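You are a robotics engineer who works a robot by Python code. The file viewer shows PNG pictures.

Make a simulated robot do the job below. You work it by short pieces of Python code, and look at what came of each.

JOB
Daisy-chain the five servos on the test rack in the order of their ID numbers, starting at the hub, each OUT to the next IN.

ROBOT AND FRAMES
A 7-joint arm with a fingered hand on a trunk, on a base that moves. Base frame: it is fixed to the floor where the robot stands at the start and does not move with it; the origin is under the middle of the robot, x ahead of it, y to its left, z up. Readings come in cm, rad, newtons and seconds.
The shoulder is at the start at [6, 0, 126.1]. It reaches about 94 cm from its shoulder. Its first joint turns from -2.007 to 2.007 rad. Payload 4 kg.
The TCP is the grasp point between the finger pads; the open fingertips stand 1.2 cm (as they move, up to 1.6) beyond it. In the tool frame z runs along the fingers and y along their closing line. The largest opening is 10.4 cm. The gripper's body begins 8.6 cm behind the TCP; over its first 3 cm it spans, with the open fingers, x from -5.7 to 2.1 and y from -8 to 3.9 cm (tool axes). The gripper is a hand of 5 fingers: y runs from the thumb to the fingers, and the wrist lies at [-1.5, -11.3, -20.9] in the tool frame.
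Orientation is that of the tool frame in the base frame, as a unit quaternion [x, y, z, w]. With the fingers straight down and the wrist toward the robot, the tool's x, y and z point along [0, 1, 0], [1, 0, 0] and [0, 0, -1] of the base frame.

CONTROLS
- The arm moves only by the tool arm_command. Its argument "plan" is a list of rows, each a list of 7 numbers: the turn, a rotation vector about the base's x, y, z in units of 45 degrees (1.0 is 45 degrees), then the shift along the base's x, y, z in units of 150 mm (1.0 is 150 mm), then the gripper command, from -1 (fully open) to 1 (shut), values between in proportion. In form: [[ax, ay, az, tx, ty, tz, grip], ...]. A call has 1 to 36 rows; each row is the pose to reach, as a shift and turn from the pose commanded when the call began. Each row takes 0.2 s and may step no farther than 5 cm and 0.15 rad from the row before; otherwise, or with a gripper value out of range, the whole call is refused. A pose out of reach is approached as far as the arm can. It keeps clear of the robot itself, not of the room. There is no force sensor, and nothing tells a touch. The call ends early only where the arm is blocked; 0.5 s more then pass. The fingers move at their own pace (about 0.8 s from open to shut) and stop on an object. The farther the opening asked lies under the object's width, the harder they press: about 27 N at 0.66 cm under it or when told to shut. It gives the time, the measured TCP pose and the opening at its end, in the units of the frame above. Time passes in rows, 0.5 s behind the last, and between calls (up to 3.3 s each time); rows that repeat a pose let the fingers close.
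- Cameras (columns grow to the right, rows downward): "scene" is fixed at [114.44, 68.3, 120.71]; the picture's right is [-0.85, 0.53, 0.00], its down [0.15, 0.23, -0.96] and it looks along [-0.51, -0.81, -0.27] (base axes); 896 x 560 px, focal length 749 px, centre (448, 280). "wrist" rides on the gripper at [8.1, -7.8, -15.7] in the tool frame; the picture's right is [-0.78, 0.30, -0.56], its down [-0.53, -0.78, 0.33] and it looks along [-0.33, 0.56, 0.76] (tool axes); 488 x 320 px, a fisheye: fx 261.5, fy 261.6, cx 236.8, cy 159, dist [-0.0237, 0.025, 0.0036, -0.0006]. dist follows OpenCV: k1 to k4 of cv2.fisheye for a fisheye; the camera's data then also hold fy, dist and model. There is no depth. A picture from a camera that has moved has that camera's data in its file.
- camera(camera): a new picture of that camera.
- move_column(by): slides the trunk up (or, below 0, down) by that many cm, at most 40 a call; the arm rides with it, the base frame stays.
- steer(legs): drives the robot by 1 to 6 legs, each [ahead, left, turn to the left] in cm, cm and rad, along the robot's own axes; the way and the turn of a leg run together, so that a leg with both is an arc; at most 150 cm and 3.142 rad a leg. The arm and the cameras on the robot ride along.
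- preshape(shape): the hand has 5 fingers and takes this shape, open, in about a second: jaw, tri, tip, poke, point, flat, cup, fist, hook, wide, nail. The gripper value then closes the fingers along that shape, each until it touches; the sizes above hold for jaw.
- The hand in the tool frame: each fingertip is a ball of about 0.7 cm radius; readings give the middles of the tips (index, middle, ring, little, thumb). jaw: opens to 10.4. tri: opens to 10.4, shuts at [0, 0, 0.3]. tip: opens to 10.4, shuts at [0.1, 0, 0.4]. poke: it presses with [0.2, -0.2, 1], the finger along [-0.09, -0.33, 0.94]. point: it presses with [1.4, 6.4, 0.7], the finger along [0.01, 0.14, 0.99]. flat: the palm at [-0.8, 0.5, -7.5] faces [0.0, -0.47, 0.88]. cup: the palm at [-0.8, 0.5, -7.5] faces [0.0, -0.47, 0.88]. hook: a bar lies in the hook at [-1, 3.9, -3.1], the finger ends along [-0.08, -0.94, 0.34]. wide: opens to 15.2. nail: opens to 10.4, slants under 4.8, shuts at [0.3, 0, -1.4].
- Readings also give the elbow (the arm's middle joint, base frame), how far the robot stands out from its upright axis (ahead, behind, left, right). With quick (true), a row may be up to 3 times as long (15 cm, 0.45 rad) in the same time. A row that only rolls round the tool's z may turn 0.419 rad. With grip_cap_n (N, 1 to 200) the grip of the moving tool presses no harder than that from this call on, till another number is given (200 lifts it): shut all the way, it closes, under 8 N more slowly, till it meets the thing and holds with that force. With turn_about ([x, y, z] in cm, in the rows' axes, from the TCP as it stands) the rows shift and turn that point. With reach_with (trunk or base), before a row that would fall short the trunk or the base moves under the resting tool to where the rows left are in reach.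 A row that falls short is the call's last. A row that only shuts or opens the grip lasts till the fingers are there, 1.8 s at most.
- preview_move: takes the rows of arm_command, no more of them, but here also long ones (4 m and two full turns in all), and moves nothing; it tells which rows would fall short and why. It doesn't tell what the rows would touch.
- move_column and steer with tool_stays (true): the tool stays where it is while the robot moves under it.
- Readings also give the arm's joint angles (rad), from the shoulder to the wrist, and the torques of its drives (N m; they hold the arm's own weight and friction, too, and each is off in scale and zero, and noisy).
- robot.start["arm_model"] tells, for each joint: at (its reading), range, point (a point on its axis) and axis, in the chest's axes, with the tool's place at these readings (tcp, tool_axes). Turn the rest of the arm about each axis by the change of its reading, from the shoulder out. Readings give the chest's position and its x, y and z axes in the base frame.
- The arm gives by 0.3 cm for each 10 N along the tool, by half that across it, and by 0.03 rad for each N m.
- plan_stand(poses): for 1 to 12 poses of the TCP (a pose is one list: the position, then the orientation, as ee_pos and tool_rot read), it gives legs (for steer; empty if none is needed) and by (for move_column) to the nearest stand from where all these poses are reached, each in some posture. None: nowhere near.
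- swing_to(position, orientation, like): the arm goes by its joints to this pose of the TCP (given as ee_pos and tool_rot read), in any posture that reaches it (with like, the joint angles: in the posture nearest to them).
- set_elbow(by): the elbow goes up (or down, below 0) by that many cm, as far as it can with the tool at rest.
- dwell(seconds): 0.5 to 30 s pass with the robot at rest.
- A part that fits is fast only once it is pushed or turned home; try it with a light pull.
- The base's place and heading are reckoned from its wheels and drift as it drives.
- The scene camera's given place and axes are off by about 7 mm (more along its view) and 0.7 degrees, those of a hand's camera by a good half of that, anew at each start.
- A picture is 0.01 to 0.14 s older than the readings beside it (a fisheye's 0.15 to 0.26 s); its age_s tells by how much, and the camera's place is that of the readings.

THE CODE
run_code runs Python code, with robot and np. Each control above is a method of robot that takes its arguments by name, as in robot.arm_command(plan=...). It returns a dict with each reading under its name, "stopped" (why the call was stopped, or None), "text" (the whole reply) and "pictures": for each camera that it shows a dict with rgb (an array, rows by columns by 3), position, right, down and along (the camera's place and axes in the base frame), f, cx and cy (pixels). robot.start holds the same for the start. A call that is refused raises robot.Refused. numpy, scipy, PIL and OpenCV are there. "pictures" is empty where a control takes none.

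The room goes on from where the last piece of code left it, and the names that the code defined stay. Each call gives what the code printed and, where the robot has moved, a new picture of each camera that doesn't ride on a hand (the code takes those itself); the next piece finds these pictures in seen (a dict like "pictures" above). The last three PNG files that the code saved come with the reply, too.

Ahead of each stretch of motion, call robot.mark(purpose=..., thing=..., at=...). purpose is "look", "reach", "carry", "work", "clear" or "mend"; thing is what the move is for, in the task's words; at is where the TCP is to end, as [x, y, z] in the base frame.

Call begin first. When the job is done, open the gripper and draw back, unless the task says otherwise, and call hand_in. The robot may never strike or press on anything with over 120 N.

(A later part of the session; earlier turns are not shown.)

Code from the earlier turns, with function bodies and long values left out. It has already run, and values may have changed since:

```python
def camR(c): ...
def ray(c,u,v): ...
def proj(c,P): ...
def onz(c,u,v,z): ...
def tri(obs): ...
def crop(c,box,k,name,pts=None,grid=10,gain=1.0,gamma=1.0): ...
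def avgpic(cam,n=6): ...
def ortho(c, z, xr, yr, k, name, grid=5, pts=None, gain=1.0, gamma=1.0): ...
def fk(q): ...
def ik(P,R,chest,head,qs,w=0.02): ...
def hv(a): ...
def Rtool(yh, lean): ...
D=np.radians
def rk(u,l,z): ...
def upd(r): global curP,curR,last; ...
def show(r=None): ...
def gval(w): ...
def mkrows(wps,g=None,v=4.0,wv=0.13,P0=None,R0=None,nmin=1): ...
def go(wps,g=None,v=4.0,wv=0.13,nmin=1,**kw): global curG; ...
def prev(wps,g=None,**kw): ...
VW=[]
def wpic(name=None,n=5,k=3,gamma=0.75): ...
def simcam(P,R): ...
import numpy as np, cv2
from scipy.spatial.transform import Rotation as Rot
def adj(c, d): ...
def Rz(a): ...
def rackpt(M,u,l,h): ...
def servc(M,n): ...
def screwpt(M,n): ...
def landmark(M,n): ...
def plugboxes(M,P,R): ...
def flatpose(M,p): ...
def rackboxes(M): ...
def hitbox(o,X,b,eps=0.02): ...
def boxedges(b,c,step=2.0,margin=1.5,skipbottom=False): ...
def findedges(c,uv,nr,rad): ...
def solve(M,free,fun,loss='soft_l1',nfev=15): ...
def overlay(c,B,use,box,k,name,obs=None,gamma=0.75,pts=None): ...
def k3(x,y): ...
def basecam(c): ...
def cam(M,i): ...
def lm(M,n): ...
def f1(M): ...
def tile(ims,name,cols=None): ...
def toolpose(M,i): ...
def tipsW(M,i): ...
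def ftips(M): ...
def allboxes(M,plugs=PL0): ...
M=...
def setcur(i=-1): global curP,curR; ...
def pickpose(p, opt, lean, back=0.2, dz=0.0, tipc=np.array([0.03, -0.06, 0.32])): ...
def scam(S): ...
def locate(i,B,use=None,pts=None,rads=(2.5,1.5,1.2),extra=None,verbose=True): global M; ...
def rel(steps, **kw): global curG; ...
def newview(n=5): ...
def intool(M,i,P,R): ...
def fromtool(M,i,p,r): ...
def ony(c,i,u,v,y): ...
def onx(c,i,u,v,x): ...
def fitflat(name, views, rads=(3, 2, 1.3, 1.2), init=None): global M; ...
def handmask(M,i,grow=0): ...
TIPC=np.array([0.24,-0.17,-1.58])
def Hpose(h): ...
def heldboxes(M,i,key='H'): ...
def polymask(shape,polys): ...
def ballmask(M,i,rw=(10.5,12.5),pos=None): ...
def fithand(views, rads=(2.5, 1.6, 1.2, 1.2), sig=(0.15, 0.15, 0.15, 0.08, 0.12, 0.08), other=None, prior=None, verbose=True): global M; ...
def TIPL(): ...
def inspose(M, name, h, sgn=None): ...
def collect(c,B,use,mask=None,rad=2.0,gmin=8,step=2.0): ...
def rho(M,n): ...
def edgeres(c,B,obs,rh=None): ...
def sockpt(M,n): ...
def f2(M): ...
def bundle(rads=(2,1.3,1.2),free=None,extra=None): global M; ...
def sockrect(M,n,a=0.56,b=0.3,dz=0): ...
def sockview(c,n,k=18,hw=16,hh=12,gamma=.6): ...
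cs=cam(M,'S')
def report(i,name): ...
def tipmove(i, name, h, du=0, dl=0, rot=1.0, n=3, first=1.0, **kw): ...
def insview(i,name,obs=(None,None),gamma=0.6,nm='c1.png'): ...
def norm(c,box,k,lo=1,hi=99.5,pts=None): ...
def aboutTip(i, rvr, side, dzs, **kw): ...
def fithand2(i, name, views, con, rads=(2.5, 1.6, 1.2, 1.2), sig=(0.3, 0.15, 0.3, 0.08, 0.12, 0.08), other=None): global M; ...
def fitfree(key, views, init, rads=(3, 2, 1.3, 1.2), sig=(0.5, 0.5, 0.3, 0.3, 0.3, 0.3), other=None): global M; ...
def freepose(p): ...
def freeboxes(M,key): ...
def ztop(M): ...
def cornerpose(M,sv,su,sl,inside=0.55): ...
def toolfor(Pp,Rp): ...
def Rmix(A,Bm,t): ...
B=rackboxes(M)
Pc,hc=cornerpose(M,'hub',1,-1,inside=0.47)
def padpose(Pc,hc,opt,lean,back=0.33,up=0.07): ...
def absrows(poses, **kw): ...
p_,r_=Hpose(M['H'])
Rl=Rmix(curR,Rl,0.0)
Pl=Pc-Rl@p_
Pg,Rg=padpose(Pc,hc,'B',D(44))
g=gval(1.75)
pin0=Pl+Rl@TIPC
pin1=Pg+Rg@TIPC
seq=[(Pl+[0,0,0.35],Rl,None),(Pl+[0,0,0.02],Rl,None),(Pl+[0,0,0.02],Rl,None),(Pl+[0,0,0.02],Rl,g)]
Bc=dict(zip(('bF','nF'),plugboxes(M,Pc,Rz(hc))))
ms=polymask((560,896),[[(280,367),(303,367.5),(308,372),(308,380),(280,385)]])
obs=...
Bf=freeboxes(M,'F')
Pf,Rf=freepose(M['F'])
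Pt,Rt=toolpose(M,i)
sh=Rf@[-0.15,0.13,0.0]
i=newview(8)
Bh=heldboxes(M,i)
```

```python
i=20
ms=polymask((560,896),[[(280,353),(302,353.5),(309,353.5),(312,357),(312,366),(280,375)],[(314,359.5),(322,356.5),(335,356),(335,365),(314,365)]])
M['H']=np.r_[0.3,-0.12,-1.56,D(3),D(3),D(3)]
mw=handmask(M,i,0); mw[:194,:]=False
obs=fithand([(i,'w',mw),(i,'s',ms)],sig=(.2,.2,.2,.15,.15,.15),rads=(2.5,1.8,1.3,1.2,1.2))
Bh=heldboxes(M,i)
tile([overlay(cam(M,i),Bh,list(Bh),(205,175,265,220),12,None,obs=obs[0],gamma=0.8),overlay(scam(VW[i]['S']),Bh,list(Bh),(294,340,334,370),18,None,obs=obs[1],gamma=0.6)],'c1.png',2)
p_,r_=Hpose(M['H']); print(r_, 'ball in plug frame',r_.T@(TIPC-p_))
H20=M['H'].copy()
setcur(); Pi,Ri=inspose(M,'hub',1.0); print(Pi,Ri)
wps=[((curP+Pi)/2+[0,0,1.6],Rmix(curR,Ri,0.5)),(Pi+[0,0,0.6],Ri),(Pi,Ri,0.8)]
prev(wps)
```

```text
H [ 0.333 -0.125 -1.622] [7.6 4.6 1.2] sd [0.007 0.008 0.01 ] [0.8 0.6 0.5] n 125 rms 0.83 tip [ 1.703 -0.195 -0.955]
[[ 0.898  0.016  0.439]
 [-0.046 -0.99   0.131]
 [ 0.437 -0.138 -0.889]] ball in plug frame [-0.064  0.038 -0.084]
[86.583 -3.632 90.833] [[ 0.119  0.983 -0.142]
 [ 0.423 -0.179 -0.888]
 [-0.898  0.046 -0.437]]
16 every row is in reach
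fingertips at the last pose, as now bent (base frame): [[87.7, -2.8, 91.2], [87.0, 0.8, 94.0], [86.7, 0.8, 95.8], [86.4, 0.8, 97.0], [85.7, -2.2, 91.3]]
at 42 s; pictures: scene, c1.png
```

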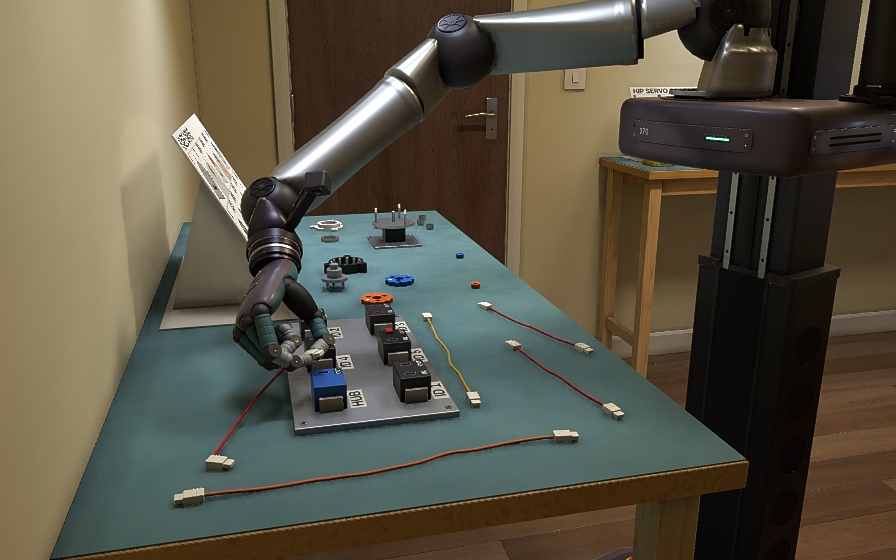

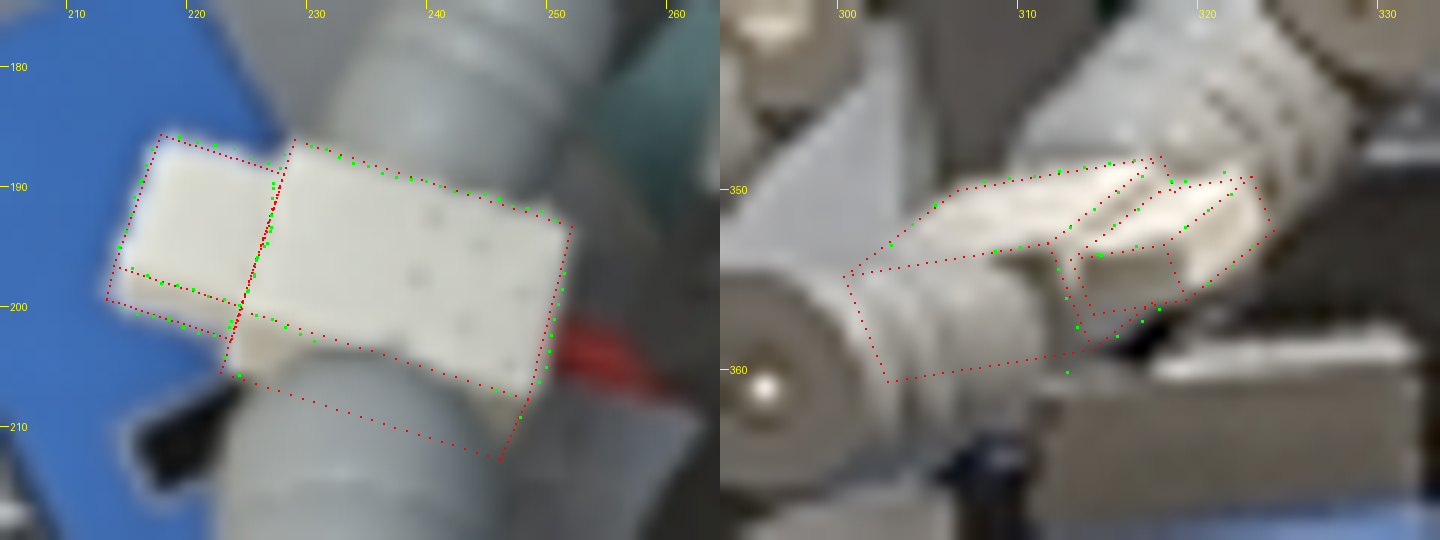

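```python
robot.mark(purpose="carry",thing="first plug of the hub cable to the hub's OUT",at=[float(x) for x in Pi])
Pi,Ri=inspose(M,'hub',0.7)
go([((curP+Pi)/2+[0,0,1.6],Rmix(curR,Ri,0.5)),(Pi+[0,0,0.6],Ri),(Pi,Ri,0.8)],wv=0.125)
i=newview(10); ob=locate(i,B)
report(i,'hub'); insview(i,'hub')
tile([norm(VW[j],(200,172,264,220),11,pts=proj(cam(M,j),sockrect(M,'hub'))) for j in (20,i)],'c2.png',2)
```

```text
t 47.1 stopped None pos [86.67, -4.02, 90.7] rot [0.657, 0.535, -0.394, 0.356] w 0.53 tips [0.37, 0.9, -1.37] [0.24, -1.21, -1.6]
  q [-0.948, 1.829, -1.117, 1.248, -0.024, 0.613, 0.74] tau [-0.73, -18.91, -8.01, 1.19, -0.65, 0.42, 0.07] elbow [49.51, 27.33, 117.74] chest [24.2, 0.28, 126.57]
  rows 17 err [ 0.09 -0.39  0.17] [-0.08 -0.01  0.31]
view 21 n 357 rms 0.99 corr [-0.07  -0.075 -0.121  0.     0.002  0.002] tool [86.727 -3.8   90.596]
tip - socket (u,l,h) [ 0.177 -0.122  0.758] axis tilt u,l [ 0.1 -0.2] yaw 0.5
at 47 s; pictures: scene, c1.png, c2.png
```

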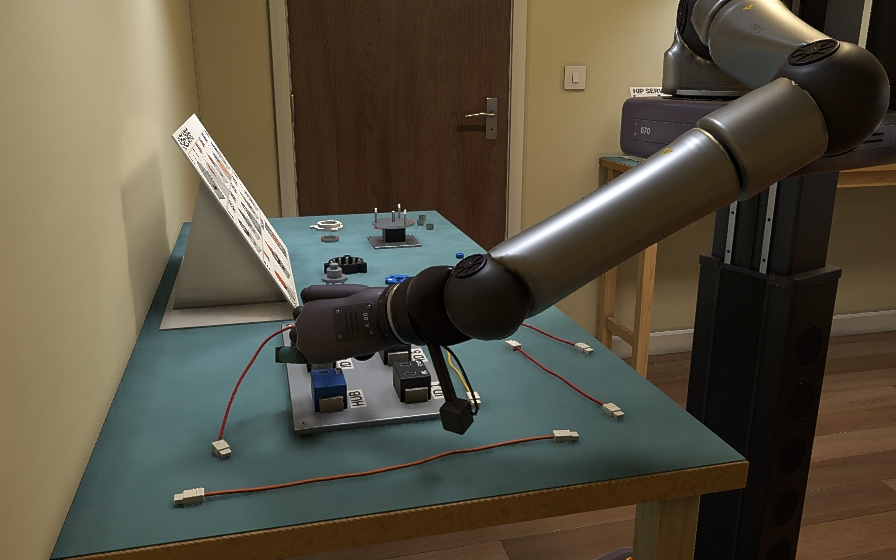

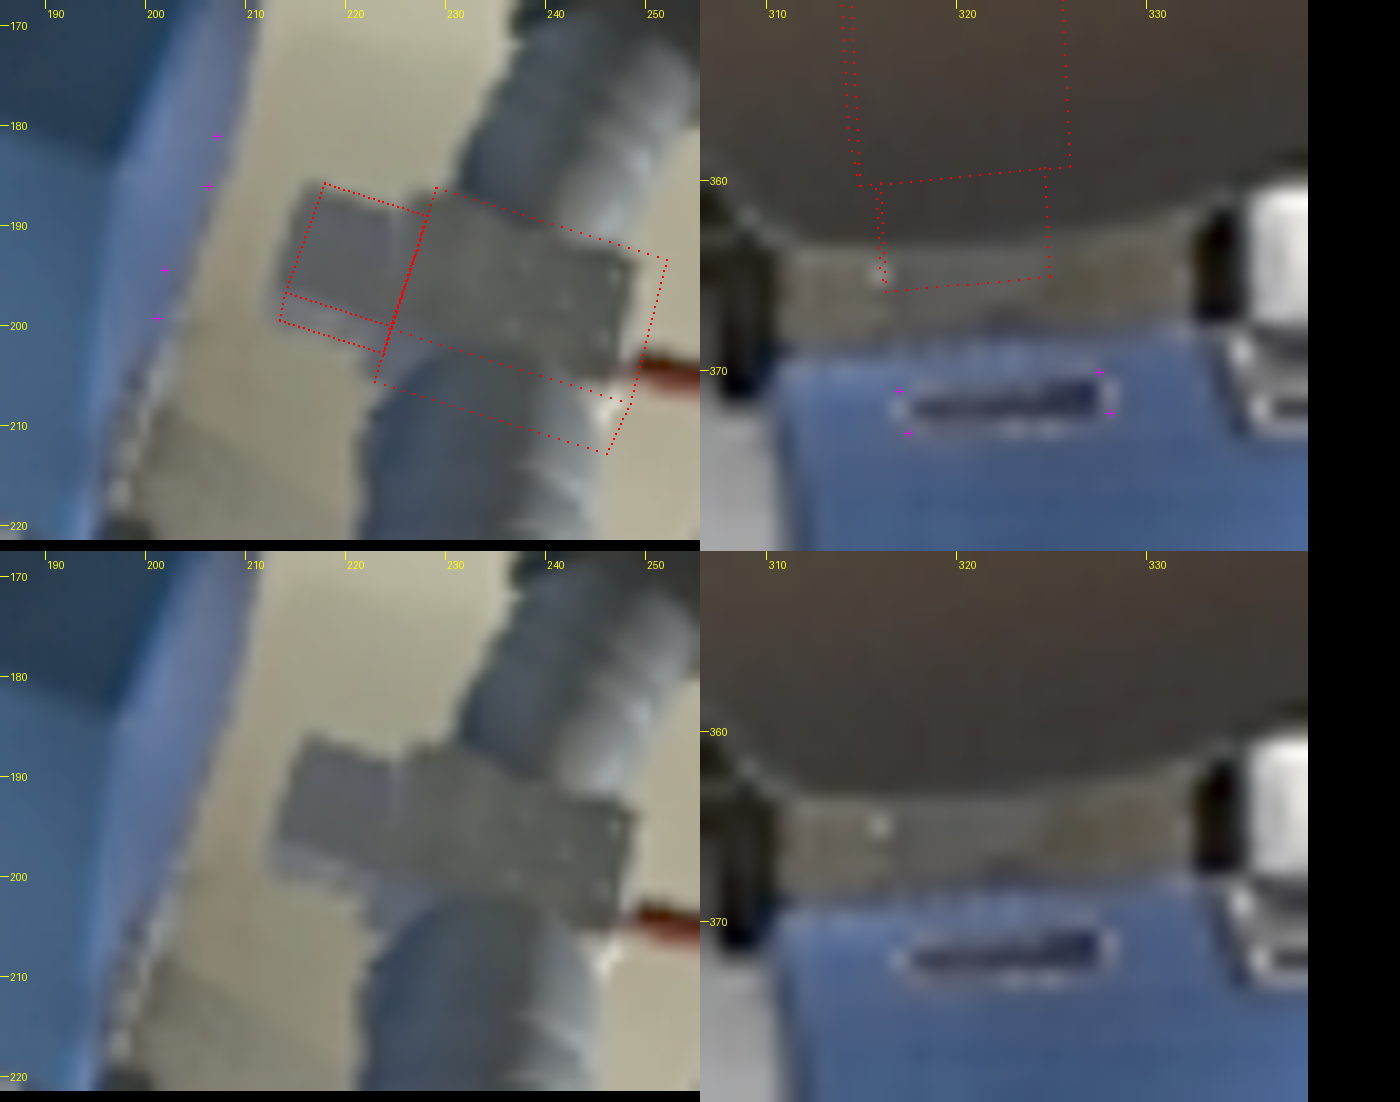

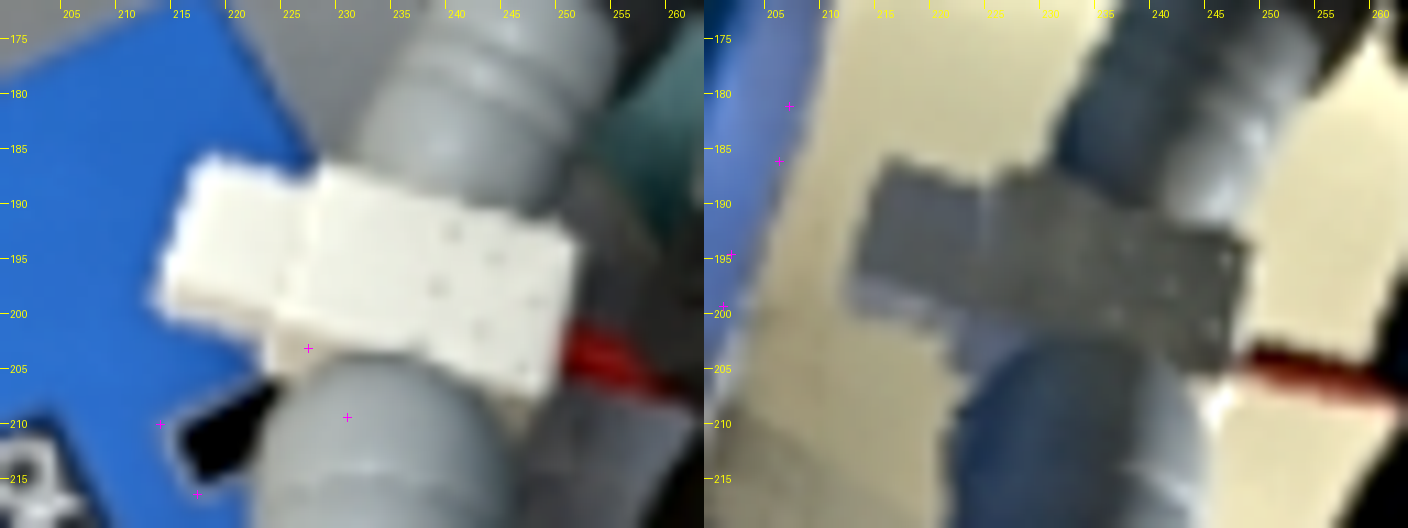

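```python
i=21
M['H'][:3]+=0.11*Hpose(M['H'])[1][:,0]
ms=polymask((560,896),[[(280,300),(360,300),(360,361),(325,363.5),(280,364.5)]])
mw=handmask(M,i,0)
obs=fithand([(i,'w',mw),(i,'s',ms)],sig=(.04,.04,.04,.015,.02,.015),rads=(1.5,1.2,1.2))
report(i,'hub'); insview(i,'hub',obs,nm='c2.png')
robot.mark(purpose="work",thing="push the plug into the hub's OUT",at=[float(x) for x in inspose(M,'hub',-0.8)[0]])
tipmove(i,'hub',0.15,rot=0.5)
i=newview(10); ob=locate(i,B)
report(i,'hub'); insview(i,'hub')
```

```text
H [ 0.454 -0.108 -1.547] [9.1 2.4 1.2] sd [0.017 0.019 0.038] [1.1 1.5 0.7] n 74 rms 0.66 tip [ 1.797 -0.202 -0.832]
tip - socket (u,l,h) [ 0.185 -0.192  0.62 ] axis tilt u,l [-0.6 -2.4] yaw -0.9
shift [-0.118  0.24  -0.47 ] turn [ 1.  -0.6  0.5]
t 48.1 stopped None pos [86.67, -3.73, 90.1] rot [0.659, 0.539, -0.386, 0.355] w 0.53 tips [0.37, 0.9, -1.37] [0.24, -1.21, -1.6]
  q [-0.958, 1.834, -1.114, 1.257, -0.017, 0.593, 0.756] tau [-0.72, -18.2, -8.25, 0.93, -0.56, 0.57, 0.08] elbow [49.32, 27.4, 117.38] chest [24.2, 0.28, 126.57]
view 22 n 458 rms 0.76 corr [-0.021  0.083  0.021  0.001  0.002 -0.   ] tool [86.598 -3.67  90.15 ]
tip - socket (u,l,h) [ 0.014 -0.092  0.195] axis tilt u,l [-0.3 -1.5] yaw -0.5
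at 48 s; pictures: scene, c2.png, c1.png
```

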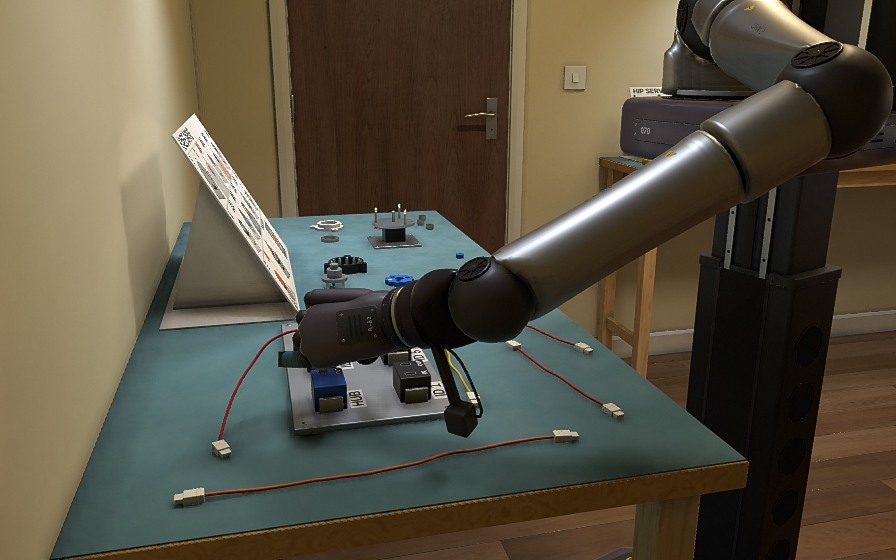

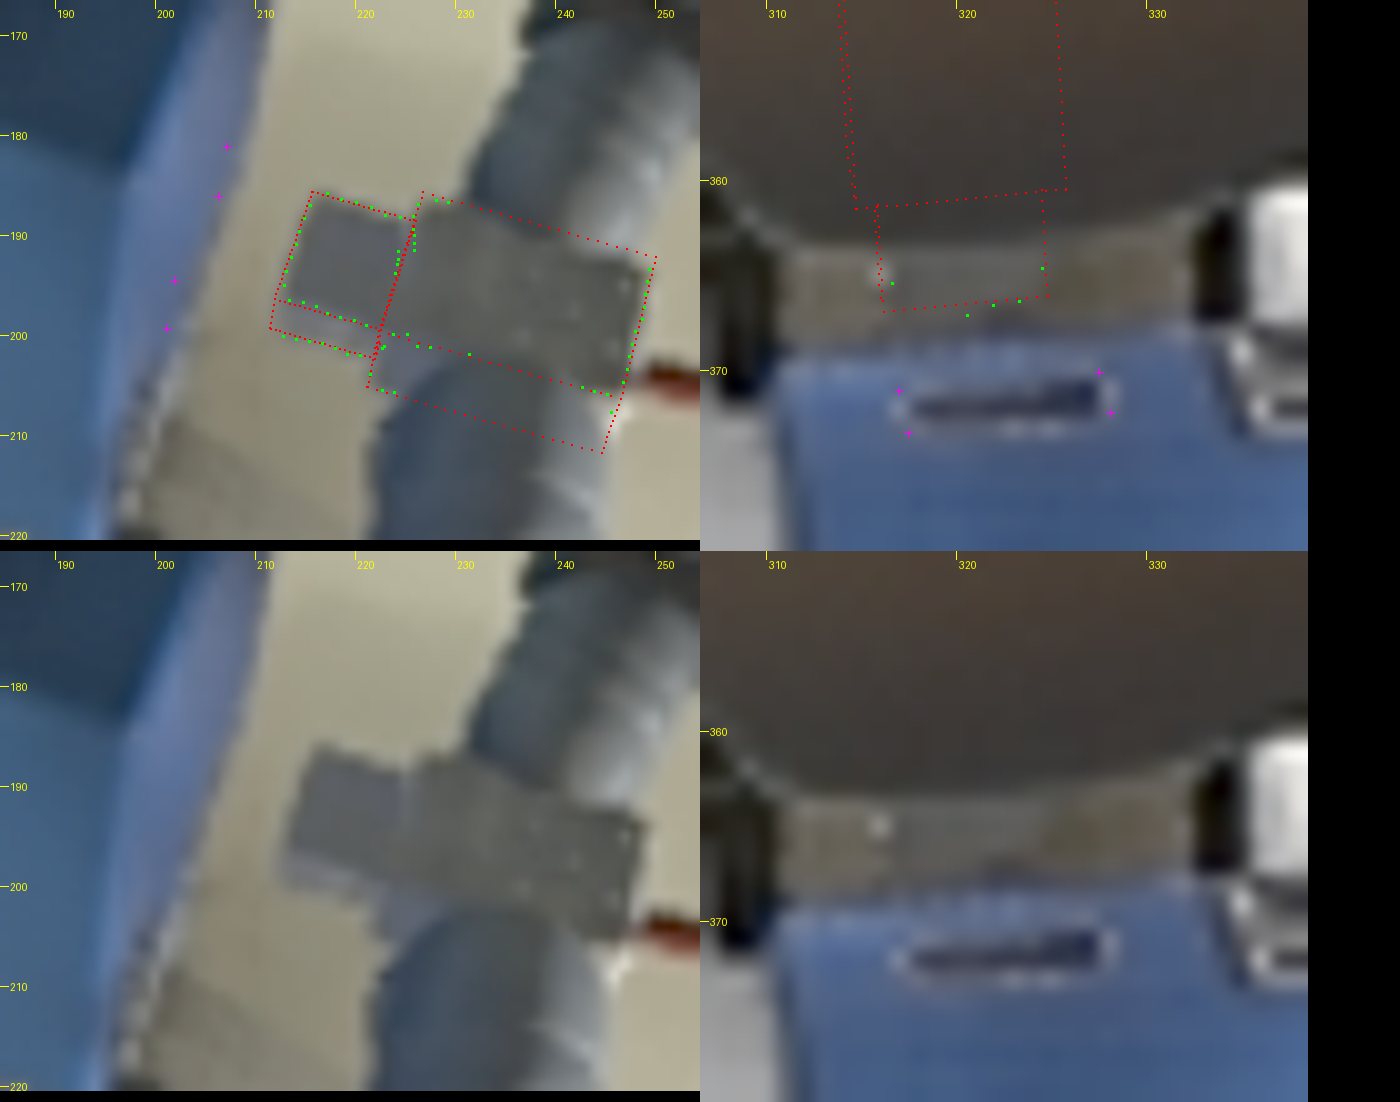

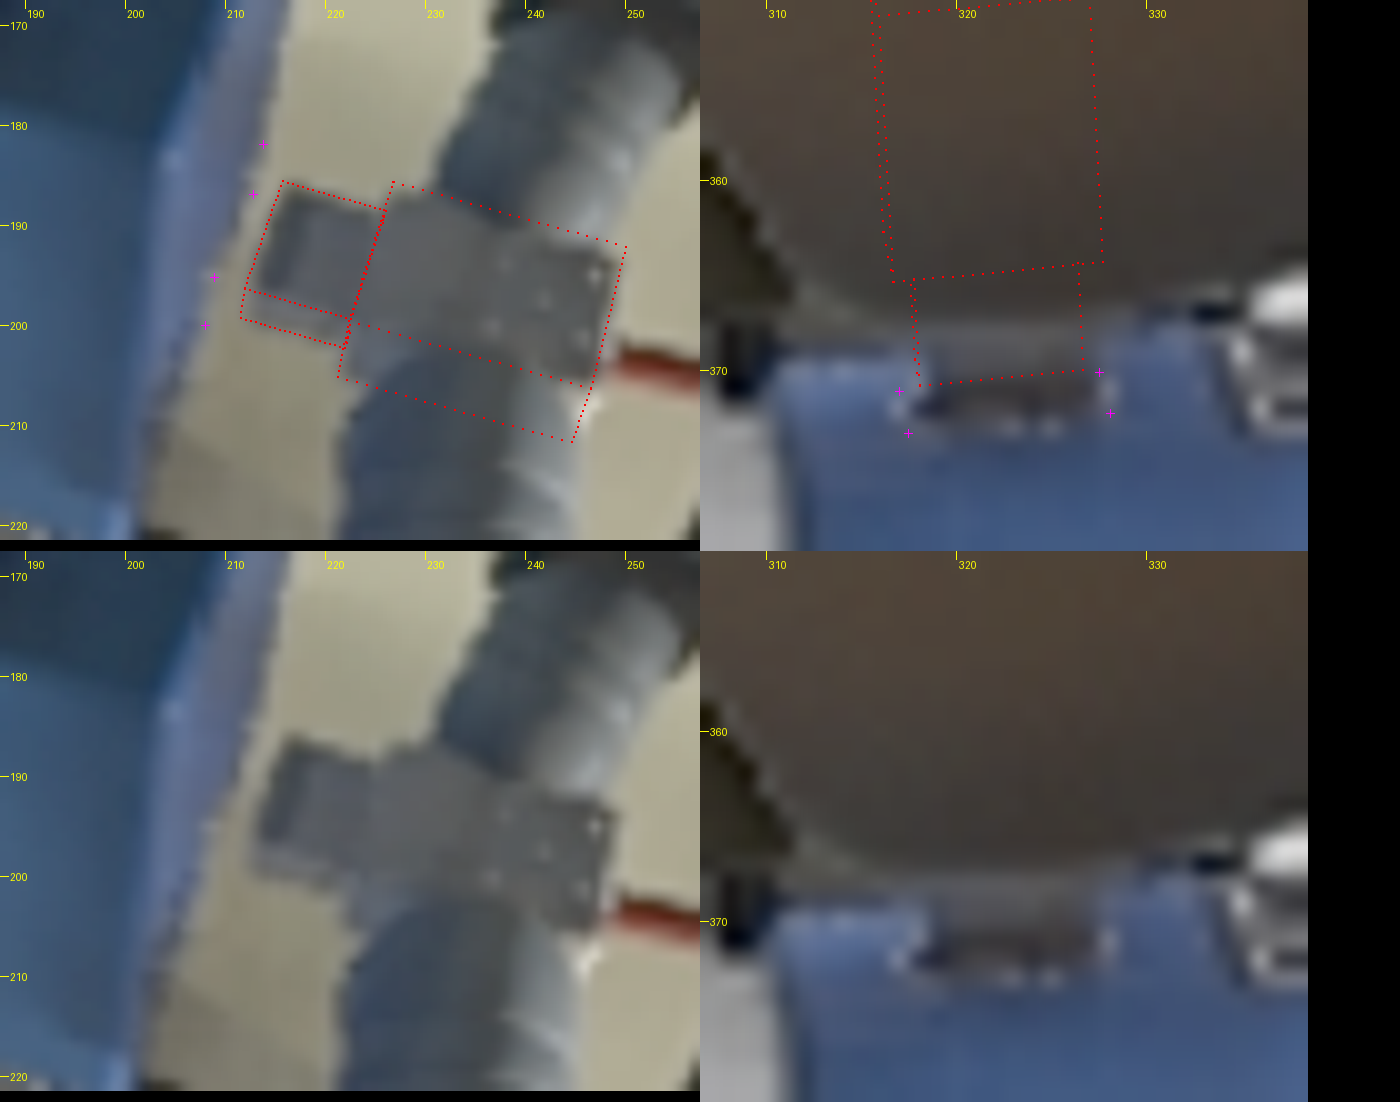

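```python
Rr=Rz(M['rack'][2]); s_=Rr@[0.01,0.035,0]
rel([(s_+[0,0,-0.15],None,None),(s_+[0,0,-0.3],None,None),(s_+[0,0,-0.45],None,None),(s_+[0,0,-0.6],None,None)])
i=newview(10); ob=locate(i,B)
report(i,'hub'); insview(i,'hub')
```

```text
t 49.4 stopped None pos [86.58, -3.58, 89.55] rot [0.659, 0.539, -0.387, 0.355] w 0.55 tips [0.3, 0.94, -1.29] [0.18, -1.1, -1.56]
  q [-0.946, 1.841, -1.1, 1.236, -0.047, 0.604, 0.785] tau [-1.14, -16.63, -5.26, 0.43, 0.1, -0.06, 0.02] elbow [49.6, 27.14, 117.37] chest [24.26, 0.29, 126.83]
view 23 n 413 rms 0.86 corr [0.012 0.055 0.102 0.001 0.005 0.   ] tool [86.667 -3.655 89.625]
tip - socket (u,l,h) [ 0.08  -0.057 -0.331] axis tilt u,l [-0.2 -1.5] yaw -0.5
at 49 s; pictures: scene, c1.png
```

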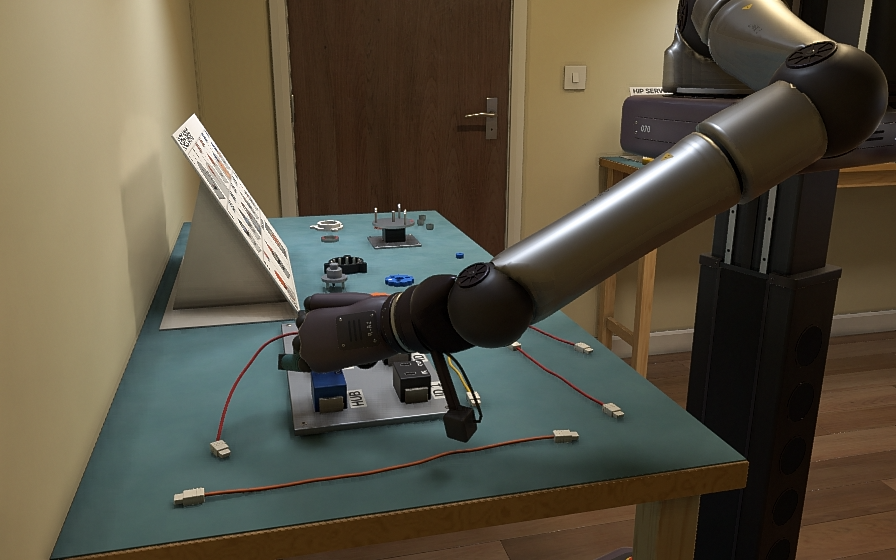

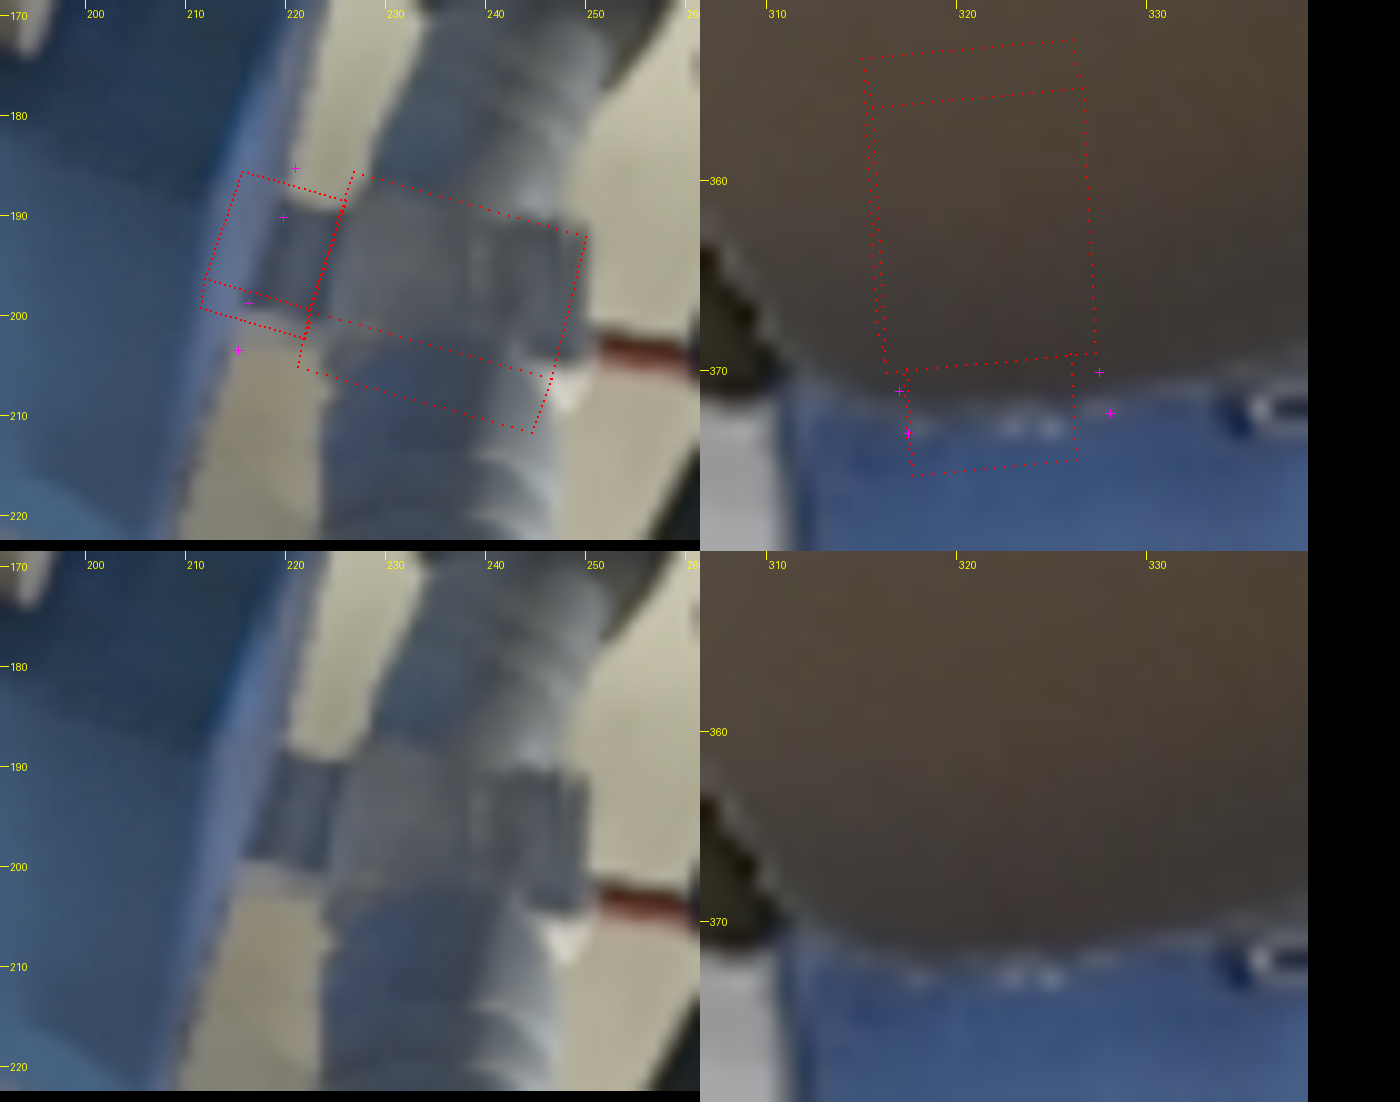

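```python
M['sock'][2]=0.01
s_=Rr@[0.12,0.0,0]
rel([([0,0,0.2],None,None),(s_+[0,0,0.26],None,None),(s_+[0,0,0.2],None,None),(s_+[0,0,0.05],None,None),(s_+[0,0,-0.1],None,None)])
i=newview(10); ob=locate(i,B)
report(i,'hub'); insview(i,'hub')
```

```text
t 50.7 stopped None pos [86.61, -3.61, 89.51] rot [0.659, 0.539, -0.386, 0.355] w 0.54 tips [0.3, 0.94, -1.29] [0.18, -1.1, -1.56]
  q [-0.944, 1.843, -1.1, 1.234, -0.047, 0.602, 0.784] tau [-0.56, -16.61, -4.99, -0.54, 0.14, -0.38, 0.2] elbow [49.84, 27.24, 117.4] chest [24.21, 0.29, 126.83]
view 24 n 412 rms 0.83 corr [-0.004  0.072  0.056  0.     0.003  0.   ] tool [86.649 -3.651 89.555]
tip - socket (u,l,h) [ 0.058 -0.059 -0.331] axis tilt u,l [-0.3 -1.5] yaw -0.5
at 51 s; pictures: scene, c1.png
```

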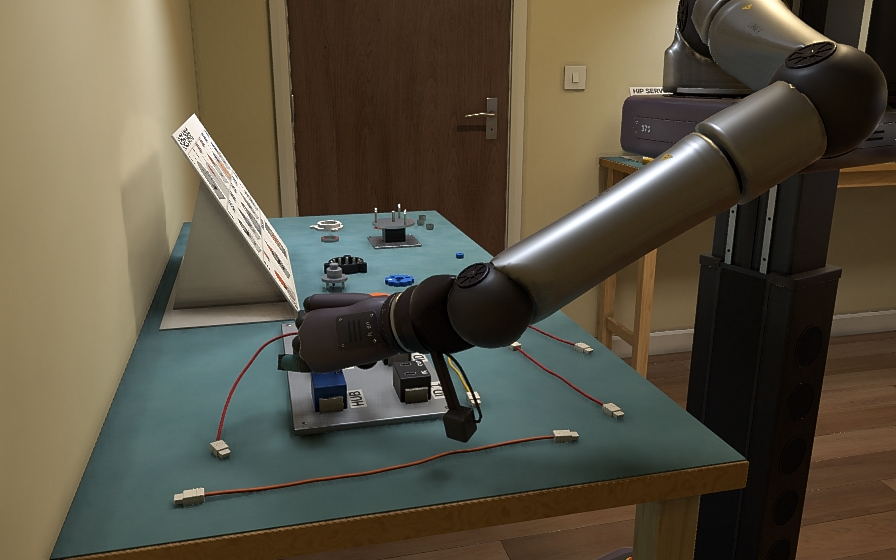

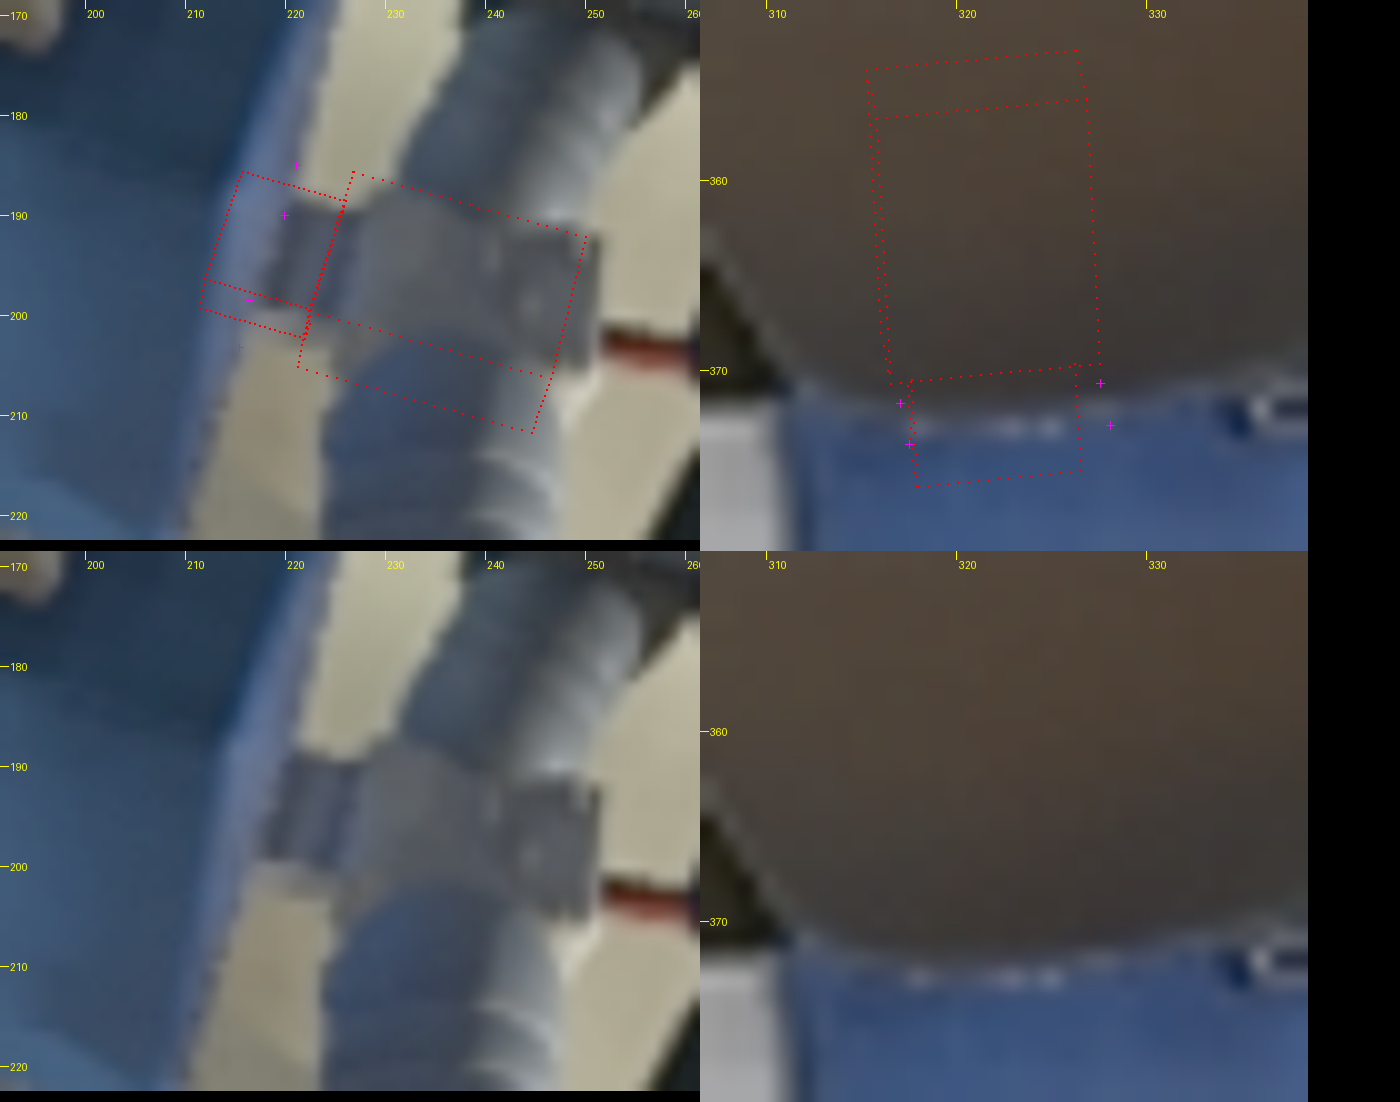

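```python
s_=Rr@[-0.2,0.0,0]
rel([(s_*0.6+[0,0,0],None,None),(s_+[0,0,-0.1],None,None),(s_+[0,0,-0.25],None,None),(s_+[0,0,-0.4],None,None),(s_+[0,0,-0.5],None,None)])
i=newview(10); ob=locate(i,B)
report(i,'hub'); insview(i,'hub')
```

```text
t 52.1 stopped None pos [86.52, -3.62, 89.06] rot [0.658, 0.539, -0.387, 0.356] w 0.55 tips [0.3, 0.94, -1.29] [0.18, -1.1, -1.56]
  q [-0.935, 1.836, -1.079, 1.225, -0.091, 0.609, 0.817] tau [-1.3, -16.21, -3.74, -1.19, 0.52, -0.45, 0.27] elbow [50.12, 27.2, 117.38] chest [24.08, 0.29, 126.55]
view 25 n 383 rms 0.9 corr [-0.007 -0.046  0.027  0.001  0.004 -0.004] tool [86.639 -3.63  89.127]
tip - socket (u,l,h) [ 0.043 -0.044 -0.763] axis tilt u,l [-0.3 -1.6] yaw -0.5
at 52 s; pictures: scene, c1.png
```

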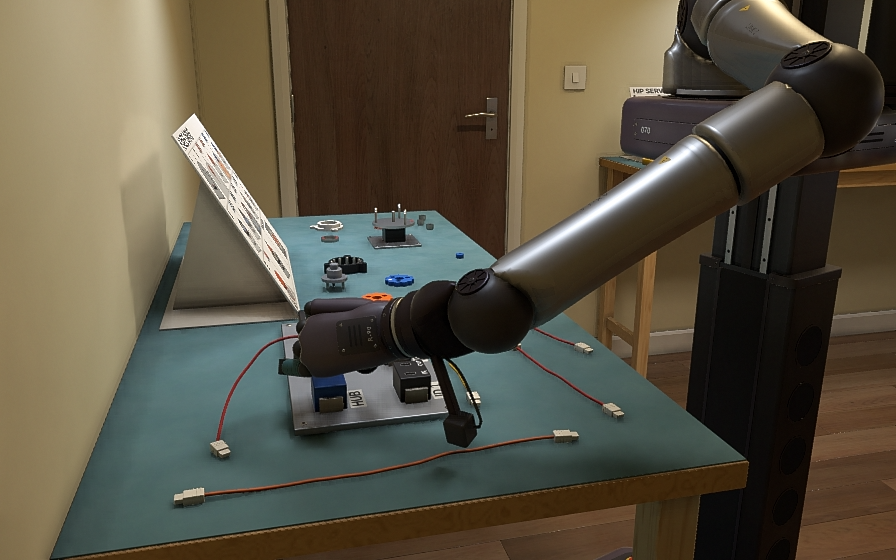

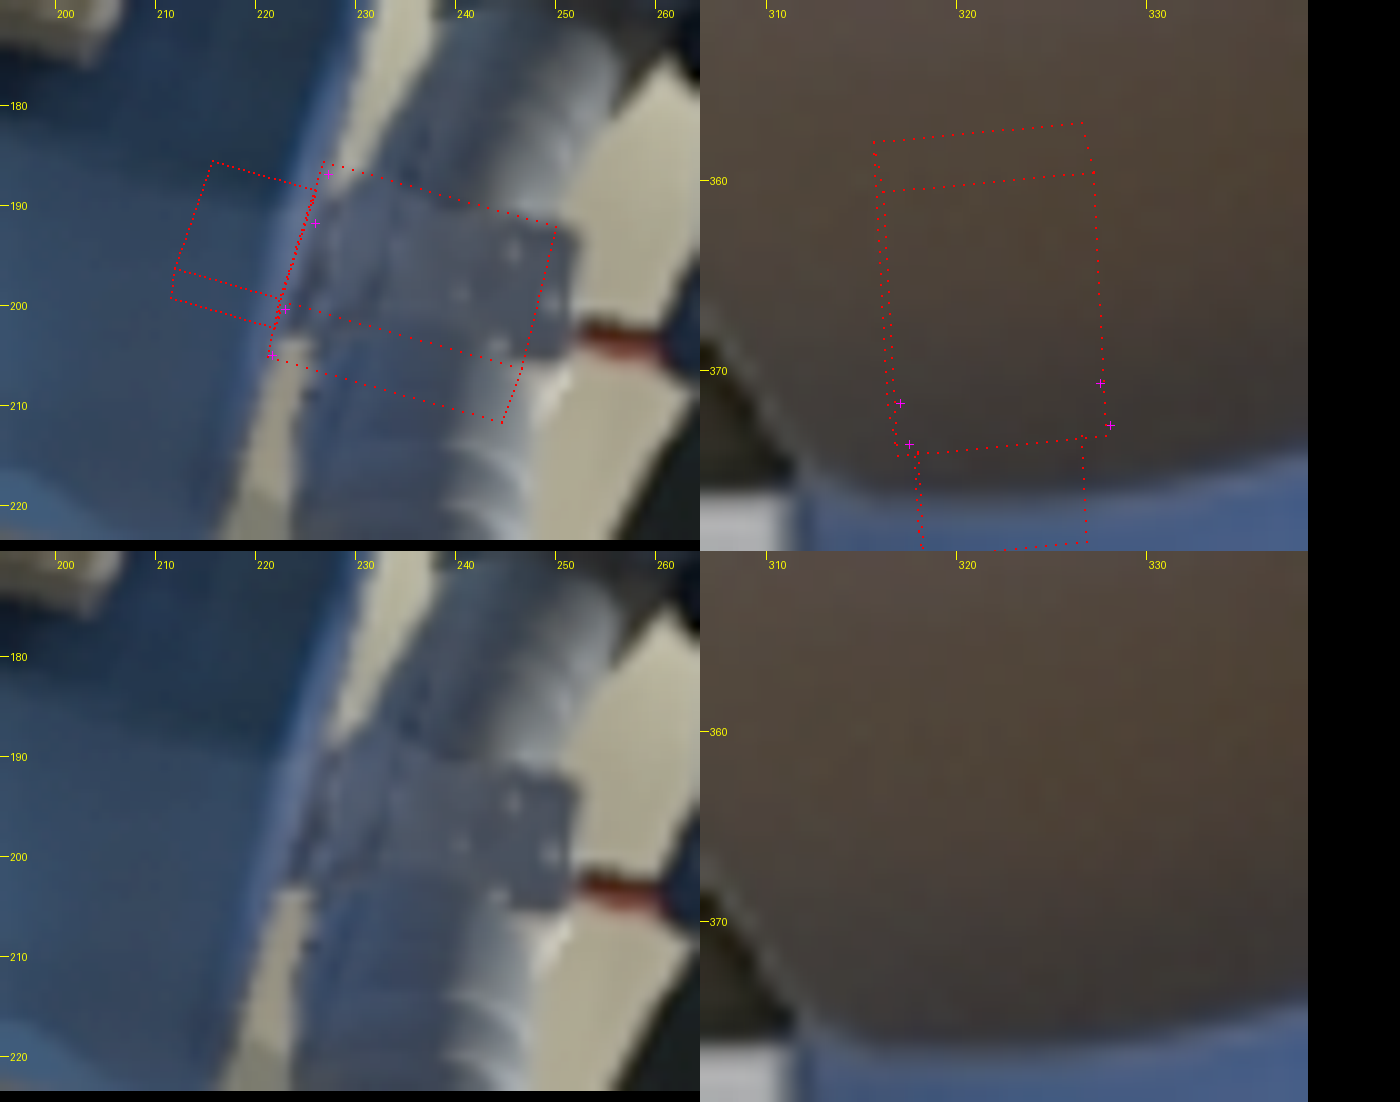

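```python
s_=Rr@[-0.05,0.0,0]
rel([(s_+[0,0,-0.15],None,None),(s_+[0,0,-0.3],None,None),(s_+[0,0,-0.42],None,None)])
i=newview(10); ob=locate(i,B)
report(i,'hub')
tile([norm(VW[j],(205,172,269,220),11,pts=proj(cam(M,j),sockrect(M,'hub'))) for j in (25,i)],'c2.png',2)
```

```text
t 53.0 stopped None pos [86.53, -3.59, 88.98] rot [0.66, 0.539, -0.385, 0.356] w 0.56 tips [0.3, 0.94, -1.29] [0.22, -1.09, -1.71]
  q [-0.93, 1.827, -1.061, 1.227, -0.131, 0.609, 0.846] tau [-1.49, -14.06, -0.34, -0.9, 1.06, -0.67, 0.23] elbow [50.11, 27.39, 117.83] chest [24.05, 0.29, 126.52]
view 26 n 342 rms 0.89 corr [-0.112  0.059  0.059  0.002  0.004 -0.005] tool [86.573 -3.609 88.956]
tip - socket (u,l,h) [-0.025 -0.046 -0.937] axis tilt u,l [-0.2 -1.7] yaw -0.4
at 53 s; pictures: scene, c2.png
```

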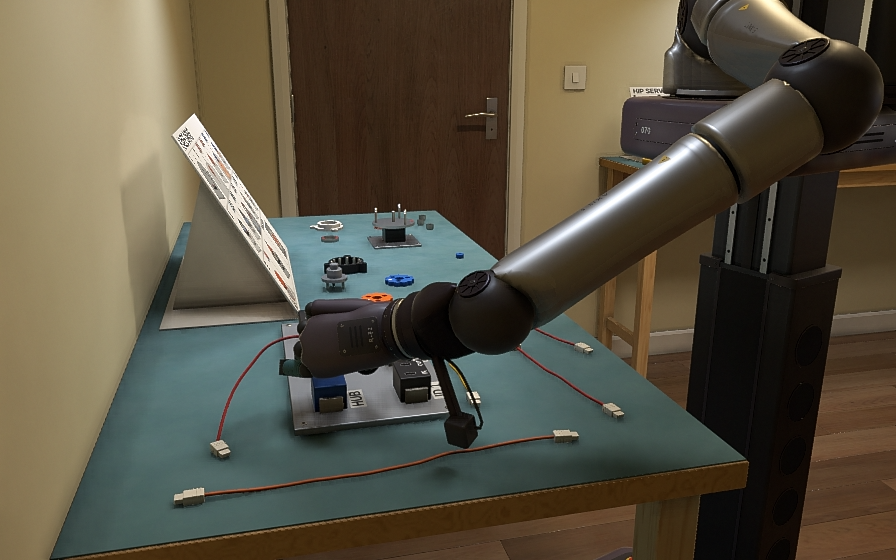

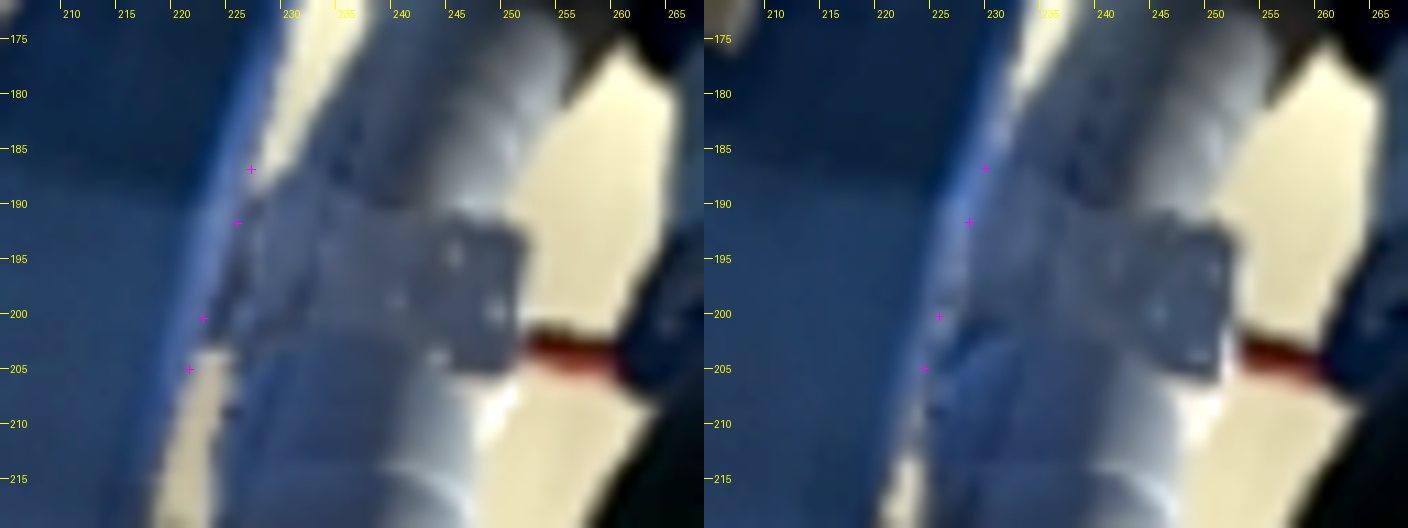

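```python
rel([([0,0,0.3],None,None),([0,0,0.6],None,None),([0,0,0.82],None,None)])
i=newview(8); ob=locate(i,B)
a=[norm(VW[j],(205,172,269,220),11,pts=proj(cam(M,j),sockrect(M,'hub'))) for j in (26,i)]
print(onz(cs,221,447,85.7))
q=onz(cs,221,447,85.75)
obs=fitflat('F2',[(scam(VW[i]['S']),None),(cam(M,i),handmask(M,i,1))],init=[q[0],q[1],D(90)],rads=(4,3,2,1.3,1.2))
Bf=dict(zip(('bF','nF'),plugboxes(M,*flatpose(M,M['pF2']))))
m=proj(cam(M,i),Bf['bF'][0])[0]; print(m)
a+=[overlay(scam(VW[i]['S']),Bf,list(Bf),(200,432,244,465),16,None,gamma=.7),overlay(cam(M,i),Bf,list(Bf),(m[0]-32,max(0,m[1]-24),m[0]+32,max(0,m[1]-24)+48),11,None,gamma=.7)]
tile(a,'c2.png',2)
```

```text
t 54.2 stopped None pos [86.48, -3.66, 89.19] rot [0.658, 0.539, -0.387, 0.355] w 0.53 tips [0.3, 0.94, -1.29] [0.39, -1.18, -1.56]
  q [-0.935, 1.819, -1.059, 1.241, -0.133, 0.602, 0.841] tau [-0.85, -18.2, -7.36, 1.5, -0.42, 0.76, 0.0] elbow [50.16, 27.33, 118.1] chest [24.2, 0.32, 126.6]
view 27 n 359 rms 0.89 corr [-0.142 -0.     0.032  0.002  0.004 -0.003] tool [86.511 -3.652 89.131]
[99.244  2.907 85.7  ]
F2 [99.301  2.677  1.648] 94.4 sd [0.01  0.019 0.015] n 103 rms 1.43
[237.74   12.543]
at 54 s; pictures: scene, c2.png
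```

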